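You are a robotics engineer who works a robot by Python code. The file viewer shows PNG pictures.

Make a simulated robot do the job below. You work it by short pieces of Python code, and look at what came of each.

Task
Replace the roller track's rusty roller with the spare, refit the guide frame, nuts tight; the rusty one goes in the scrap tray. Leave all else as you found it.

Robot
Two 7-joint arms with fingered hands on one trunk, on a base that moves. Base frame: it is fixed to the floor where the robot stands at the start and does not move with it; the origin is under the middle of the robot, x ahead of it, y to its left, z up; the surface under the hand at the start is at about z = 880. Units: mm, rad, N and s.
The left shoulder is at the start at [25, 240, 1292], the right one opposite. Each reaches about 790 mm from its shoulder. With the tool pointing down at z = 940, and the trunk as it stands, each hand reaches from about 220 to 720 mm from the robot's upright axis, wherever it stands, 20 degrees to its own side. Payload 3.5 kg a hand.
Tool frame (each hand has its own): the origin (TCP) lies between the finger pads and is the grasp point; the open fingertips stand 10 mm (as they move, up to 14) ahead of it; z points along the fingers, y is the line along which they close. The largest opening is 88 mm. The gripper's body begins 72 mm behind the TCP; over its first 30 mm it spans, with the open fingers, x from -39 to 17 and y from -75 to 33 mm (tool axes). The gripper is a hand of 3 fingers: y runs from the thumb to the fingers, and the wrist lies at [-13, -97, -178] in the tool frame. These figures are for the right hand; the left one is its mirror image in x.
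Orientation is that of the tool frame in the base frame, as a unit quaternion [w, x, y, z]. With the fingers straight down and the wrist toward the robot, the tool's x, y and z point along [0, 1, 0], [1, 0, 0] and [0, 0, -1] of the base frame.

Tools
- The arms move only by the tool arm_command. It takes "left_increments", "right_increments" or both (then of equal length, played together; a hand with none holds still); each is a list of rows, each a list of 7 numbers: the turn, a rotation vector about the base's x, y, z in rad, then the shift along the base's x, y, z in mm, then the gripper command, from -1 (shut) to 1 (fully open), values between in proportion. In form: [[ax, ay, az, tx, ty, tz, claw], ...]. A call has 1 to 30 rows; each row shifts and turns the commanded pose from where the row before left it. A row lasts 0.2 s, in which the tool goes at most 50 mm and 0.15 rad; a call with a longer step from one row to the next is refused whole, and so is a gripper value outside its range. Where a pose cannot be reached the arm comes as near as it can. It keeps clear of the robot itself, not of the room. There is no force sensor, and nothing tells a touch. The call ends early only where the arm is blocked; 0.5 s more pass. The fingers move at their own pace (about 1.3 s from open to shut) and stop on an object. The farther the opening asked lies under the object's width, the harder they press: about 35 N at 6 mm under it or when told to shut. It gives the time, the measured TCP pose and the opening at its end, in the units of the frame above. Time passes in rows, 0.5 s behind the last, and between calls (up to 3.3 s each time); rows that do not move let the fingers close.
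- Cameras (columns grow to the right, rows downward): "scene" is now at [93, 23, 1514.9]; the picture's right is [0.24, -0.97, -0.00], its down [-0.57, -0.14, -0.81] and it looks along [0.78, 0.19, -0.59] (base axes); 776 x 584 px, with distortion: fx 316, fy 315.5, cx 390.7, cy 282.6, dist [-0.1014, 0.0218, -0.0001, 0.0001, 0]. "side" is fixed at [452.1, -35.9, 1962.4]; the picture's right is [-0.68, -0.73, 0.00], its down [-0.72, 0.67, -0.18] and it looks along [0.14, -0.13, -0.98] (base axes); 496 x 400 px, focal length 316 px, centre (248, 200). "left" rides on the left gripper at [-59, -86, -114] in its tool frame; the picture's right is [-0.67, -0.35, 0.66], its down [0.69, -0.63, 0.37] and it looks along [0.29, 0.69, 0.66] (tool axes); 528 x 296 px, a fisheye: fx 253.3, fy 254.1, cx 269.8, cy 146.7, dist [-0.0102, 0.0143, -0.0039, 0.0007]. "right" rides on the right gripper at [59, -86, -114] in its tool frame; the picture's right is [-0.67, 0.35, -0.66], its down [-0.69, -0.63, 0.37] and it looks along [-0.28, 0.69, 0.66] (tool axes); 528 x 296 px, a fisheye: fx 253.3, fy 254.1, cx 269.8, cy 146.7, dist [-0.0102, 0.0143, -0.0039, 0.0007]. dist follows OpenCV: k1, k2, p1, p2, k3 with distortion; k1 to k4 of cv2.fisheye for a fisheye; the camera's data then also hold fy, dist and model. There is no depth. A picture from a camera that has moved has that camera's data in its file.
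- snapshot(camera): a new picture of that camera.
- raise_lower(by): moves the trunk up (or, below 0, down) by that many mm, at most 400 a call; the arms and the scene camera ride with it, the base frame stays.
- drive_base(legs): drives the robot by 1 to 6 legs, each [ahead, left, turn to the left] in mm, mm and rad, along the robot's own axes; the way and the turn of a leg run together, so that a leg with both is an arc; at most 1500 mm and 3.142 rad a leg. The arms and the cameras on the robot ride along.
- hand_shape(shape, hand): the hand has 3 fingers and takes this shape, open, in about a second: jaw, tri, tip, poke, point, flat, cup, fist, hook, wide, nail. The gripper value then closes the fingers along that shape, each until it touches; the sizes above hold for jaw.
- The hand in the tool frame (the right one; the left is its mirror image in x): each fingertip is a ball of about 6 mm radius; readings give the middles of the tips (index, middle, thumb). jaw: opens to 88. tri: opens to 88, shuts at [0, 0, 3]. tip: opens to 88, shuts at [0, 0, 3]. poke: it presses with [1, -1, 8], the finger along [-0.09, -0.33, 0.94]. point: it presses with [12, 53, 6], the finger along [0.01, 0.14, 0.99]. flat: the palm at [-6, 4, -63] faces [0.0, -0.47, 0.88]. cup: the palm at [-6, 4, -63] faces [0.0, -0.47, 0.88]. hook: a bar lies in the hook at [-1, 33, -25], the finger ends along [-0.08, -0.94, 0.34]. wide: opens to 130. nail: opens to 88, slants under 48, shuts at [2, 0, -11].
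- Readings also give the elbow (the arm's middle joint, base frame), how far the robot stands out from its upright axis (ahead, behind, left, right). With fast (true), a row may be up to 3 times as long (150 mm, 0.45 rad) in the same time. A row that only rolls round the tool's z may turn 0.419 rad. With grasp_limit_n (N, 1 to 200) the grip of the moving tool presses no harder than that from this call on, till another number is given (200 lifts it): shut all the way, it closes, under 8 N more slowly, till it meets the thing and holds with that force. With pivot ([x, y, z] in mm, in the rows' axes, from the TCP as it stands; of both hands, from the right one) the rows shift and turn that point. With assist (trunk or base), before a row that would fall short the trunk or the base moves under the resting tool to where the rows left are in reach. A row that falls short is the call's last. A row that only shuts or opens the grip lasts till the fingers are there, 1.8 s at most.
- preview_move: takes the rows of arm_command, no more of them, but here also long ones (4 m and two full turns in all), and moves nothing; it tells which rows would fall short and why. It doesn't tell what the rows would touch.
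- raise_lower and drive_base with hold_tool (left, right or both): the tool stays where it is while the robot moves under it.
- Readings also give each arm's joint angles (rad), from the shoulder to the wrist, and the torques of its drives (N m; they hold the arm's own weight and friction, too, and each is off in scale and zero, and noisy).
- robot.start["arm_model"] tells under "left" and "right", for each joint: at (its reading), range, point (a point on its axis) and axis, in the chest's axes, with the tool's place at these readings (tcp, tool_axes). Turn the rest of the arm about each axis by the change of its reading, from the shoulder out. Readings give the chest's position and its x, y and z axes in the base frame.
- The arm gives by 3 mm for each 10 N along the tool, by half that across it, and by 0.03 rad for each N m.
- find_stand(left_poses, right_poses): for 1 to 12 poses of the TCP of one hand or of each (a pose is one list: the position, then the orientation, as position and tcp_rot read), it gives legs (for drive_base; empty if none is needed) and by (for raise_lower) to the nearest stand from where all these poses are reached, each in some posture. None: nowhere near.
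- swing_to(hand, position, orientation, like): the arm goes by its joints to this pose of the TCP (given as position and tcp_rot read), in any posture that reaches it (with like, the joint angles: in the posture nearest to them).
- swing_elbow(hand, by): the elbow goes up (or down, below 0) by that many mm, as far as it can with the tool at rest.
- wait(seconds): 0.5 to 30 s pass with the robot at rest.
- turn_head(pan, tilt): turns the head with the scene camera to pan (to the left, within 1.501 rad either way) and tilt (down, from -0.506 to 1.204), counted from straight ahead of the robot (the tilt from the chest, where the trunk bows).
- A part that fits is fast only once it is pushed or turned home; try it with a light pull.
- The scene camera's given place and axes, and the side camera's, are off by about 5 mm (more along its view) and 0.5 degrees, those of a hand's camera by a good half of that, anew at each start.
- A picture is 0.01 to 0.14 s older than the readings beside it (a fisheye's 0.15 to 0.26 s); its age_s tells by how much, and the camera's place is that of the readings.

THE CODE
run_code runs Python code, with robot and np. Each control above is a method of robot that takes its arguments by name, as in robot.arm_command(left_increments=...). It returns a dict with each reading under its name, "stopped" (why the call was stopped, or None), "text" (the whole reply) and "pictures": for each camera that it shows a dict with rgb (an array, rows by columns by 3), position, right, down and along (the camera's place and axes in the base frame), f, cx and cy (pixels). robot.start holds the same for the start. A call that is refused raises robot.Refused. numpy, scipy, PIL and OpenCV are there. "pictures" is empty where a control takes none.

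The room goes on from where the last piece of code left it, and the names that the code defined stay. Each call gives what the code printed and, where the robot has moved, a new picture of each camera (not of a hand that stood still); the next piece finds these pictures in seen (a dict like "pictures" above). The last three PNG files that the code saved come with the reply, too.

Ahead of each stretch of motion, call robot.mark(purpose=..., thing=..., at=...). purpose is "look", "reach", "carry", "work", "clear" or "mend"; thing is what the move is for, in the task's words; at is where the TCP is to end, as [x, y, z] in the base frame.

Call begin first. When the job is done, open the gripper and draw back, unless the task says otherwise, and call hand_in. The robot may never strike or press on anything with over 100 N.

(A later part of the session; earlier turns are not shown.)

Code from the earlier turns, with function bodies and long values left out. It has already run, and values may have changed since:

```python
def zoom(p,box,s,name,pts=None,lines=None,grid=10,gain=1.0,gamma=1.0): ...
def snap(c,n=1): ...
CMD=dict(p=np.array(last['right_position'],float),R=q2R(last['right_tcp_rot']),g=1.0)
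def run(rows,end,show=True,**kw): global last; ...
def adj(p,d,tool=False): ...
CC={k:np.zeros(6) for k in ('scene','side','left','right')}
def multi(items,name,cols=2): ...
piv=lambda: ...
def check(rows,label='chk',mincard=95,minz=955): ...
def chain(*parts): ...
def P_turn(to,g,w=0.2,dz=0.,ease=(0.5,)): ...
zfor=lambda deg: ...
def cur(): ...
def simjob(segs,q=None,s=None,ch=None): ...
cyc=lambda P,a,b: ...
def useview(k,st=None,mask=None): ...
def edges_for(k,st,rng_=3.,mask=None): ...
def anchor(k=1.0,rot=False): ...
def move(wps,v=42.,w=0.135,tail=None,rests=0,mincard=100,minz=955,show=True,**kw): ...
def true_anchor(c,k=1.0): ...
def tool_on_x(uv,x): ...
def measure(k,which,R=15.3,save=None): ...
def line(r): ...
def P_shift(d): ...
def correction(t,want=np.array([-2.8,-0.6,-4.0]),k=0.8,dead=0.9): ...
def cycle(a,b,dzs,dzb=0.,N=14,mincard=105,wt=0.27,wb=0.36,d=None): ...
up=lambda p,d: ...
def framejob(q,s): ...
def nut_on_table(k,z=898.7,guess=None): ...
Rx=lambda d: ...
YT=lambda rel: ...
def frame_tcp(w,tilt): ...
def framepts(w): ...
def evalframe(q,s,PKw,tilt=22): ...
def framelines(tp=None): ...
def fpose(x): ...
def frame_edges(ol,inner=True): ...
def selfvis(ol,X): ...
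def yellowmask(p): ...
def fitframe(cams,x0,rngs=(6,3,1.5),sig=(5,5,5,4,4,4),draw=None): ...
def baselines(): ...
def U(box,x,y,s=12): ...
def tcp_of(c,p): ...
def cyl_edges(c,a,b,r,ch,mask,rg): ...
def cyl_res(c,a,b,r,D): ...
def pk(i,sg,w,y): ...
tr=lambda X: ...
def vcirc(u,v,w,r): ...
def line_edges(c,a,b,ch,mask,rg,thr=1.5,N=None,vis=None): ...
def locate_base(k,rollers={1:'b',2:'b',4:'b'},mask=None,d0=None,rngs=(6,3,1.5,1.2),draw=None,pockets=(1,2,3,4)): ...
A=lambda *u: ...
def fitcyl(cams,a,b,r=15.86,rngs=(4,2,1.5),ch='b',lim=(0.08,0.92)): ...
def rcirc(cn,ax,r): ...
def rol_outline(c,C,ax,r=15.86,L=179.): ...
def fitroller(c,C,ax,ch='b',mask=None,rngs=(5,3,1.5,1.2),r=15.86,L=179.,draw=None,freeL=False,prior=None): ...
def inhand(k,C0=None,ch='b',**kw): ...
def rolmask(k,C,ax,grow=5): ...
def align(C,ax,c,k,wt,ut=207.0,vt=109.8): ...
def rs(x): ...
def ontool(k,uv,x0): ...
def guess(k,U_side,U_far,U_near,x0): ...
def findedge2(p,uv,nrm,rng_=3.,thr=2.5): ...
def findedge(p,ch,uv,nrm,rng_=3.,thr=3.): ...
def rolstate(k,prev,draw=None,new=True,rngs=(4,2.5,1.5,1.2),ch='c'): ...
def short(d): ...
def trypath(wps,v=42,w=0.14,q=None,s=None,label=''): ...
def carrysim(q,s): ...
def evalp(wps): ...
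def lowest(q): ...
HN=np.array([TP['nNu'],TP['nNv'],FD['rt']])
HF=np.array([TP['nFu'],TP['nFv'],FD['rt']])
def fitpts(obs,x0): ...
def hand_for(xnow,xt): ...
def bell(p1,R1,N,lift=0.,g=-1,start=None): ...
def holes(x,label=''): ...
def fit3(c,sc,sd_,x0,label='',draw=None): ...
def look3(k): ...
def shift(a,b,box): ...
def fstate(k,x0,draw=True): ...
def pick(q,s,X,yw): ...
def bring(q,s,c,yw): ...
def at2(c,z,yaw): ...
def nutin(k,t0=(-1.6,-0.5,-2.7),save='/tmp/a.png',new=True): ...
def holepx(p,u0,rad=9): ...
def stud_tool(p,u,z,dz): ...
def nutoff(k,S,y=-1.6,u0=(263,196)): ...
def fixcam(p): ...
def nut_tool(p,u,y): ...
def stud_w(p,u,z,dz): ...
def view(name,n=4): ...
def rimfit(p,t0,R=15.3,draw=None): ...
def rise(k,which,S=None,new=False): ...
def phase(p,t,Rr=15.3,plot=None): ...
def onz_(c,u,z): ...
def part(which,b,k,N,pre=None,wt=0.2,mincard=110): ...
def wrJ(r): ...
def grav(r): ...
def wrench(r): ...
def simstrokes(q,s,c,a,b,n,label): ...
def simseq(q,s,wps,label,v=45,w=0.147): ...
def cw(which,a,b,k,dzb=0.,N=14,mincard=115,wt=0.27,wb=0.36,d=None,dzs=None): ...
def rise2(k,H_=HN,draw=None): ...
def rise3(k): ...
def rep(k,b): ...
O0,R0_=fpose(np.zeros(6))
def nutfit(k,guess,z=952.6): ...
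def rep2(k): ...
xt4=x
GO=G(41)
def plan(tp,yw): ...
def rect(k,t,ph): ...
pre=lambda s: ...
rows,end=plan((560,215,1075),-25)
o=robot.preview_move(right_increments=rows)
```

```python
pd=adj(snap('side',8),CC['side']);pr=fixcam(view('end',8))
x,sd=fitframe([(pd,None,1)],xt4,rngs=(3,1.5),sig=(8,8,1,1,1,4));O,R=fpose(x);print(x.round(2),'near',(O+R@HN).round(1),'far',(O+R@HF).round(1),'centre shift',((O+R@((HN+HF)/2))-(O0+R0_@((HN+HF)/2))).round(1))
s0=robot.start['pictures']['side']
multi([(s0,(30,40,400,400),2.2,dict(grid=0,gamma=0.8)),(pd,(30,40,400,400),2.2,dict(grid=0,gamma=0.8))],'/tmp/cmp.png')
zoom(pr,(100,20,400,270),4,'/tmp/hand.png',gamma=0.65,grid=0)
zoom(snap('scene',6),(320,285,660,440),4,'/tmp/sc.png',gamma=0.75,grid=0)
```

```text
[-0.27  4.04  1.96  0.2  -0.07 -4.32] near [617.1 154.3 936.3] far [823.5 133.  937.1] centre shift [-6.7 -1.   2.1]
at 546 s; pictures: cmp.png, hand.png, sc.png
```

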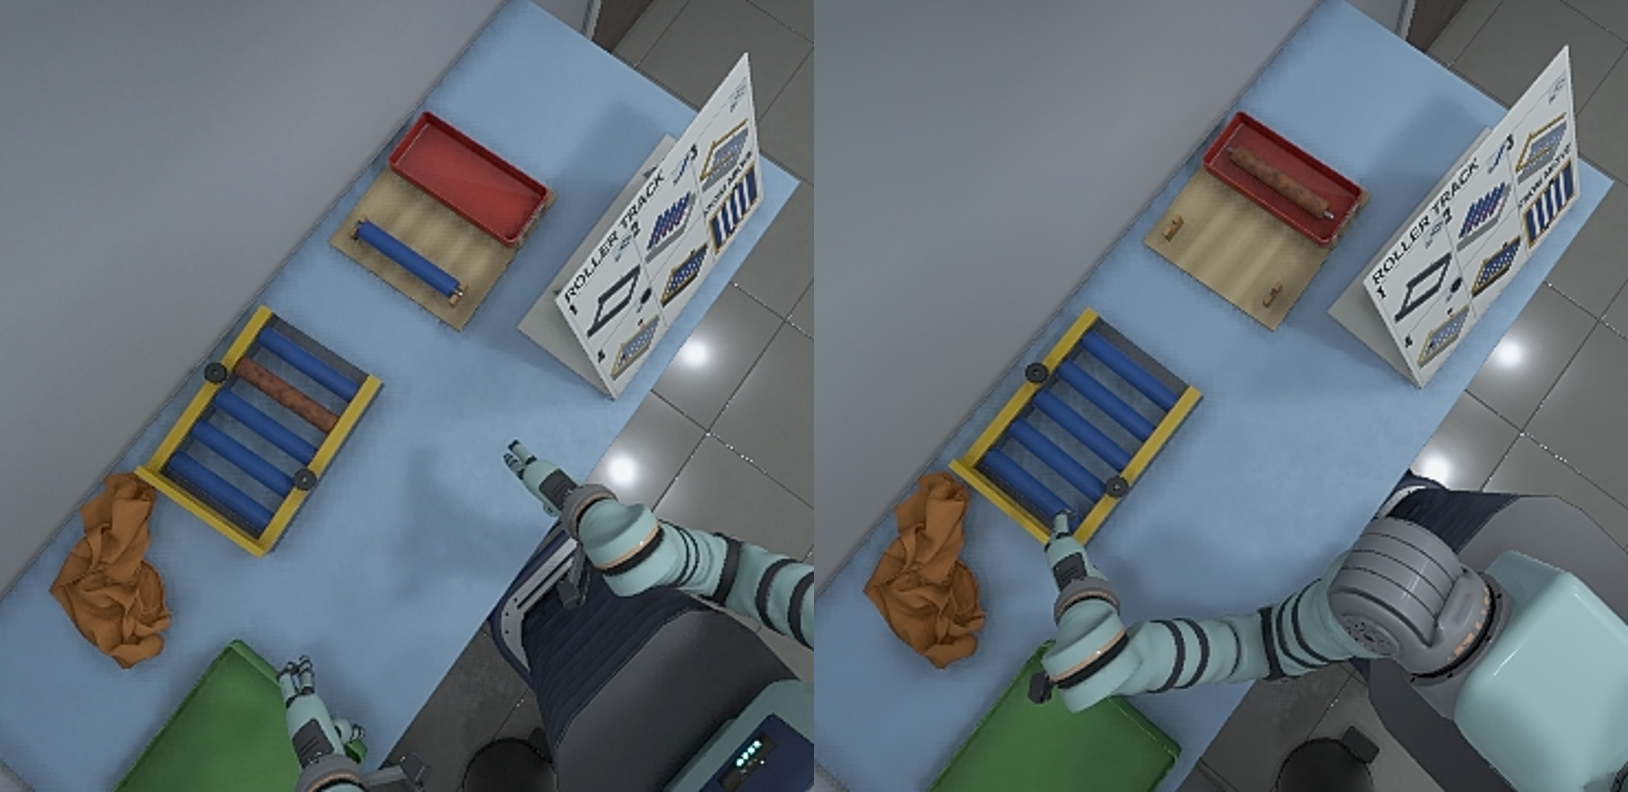

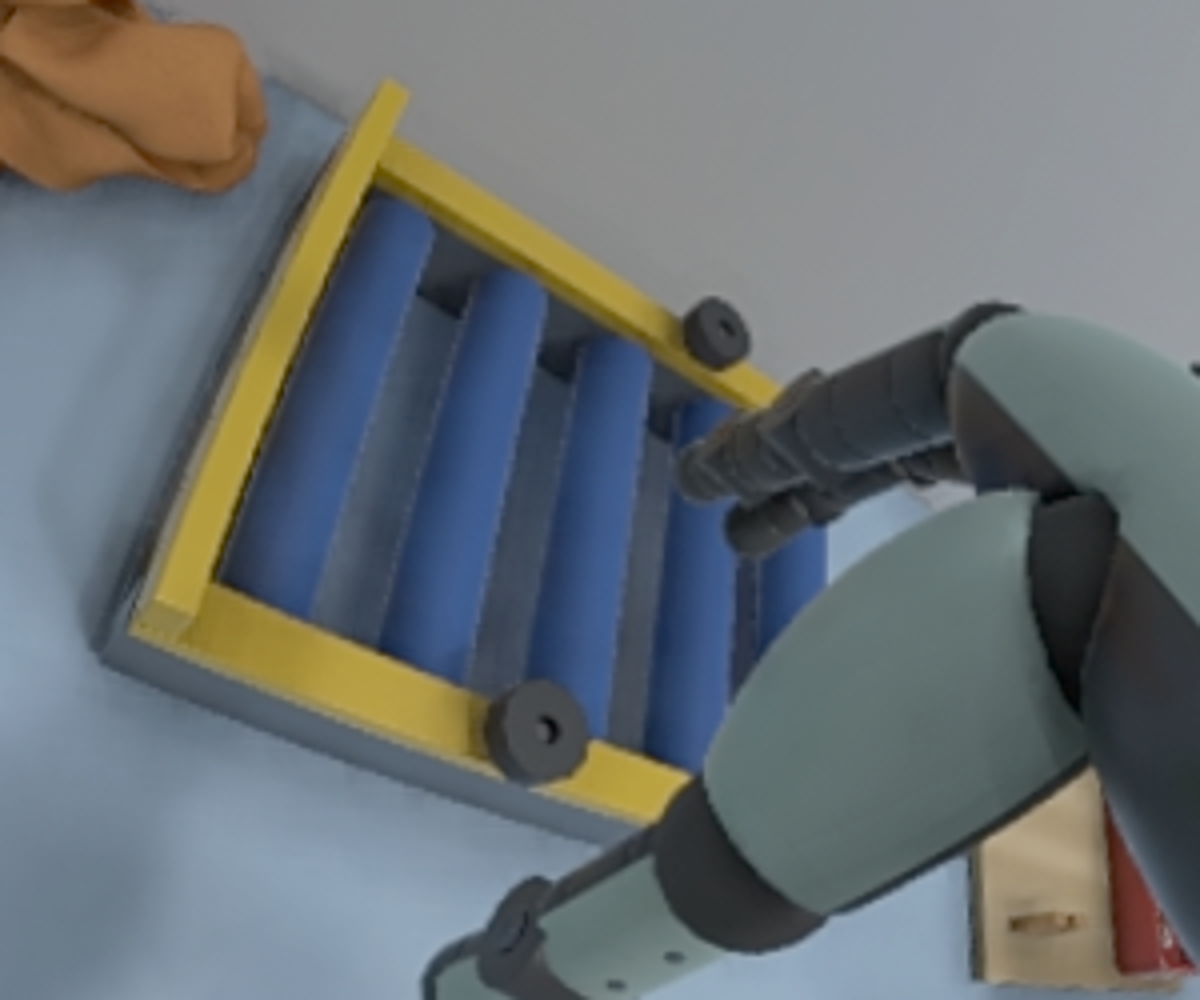

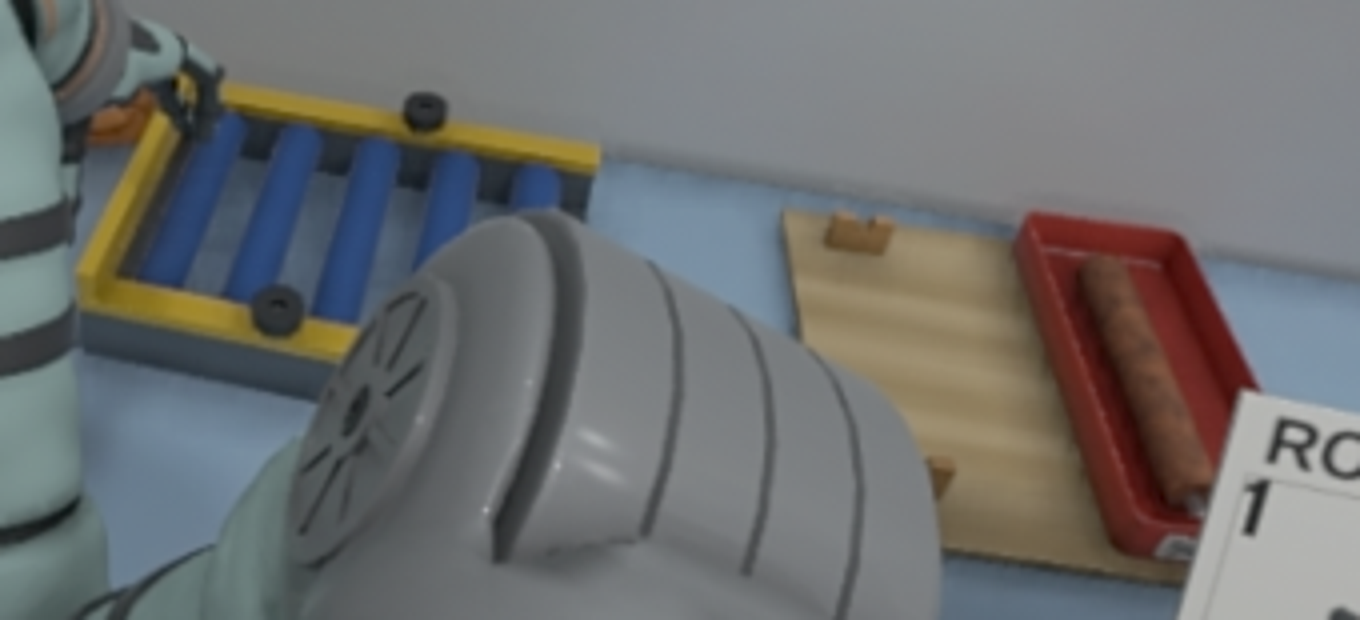

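Request:
hand_in()

```text
Handed in.
```

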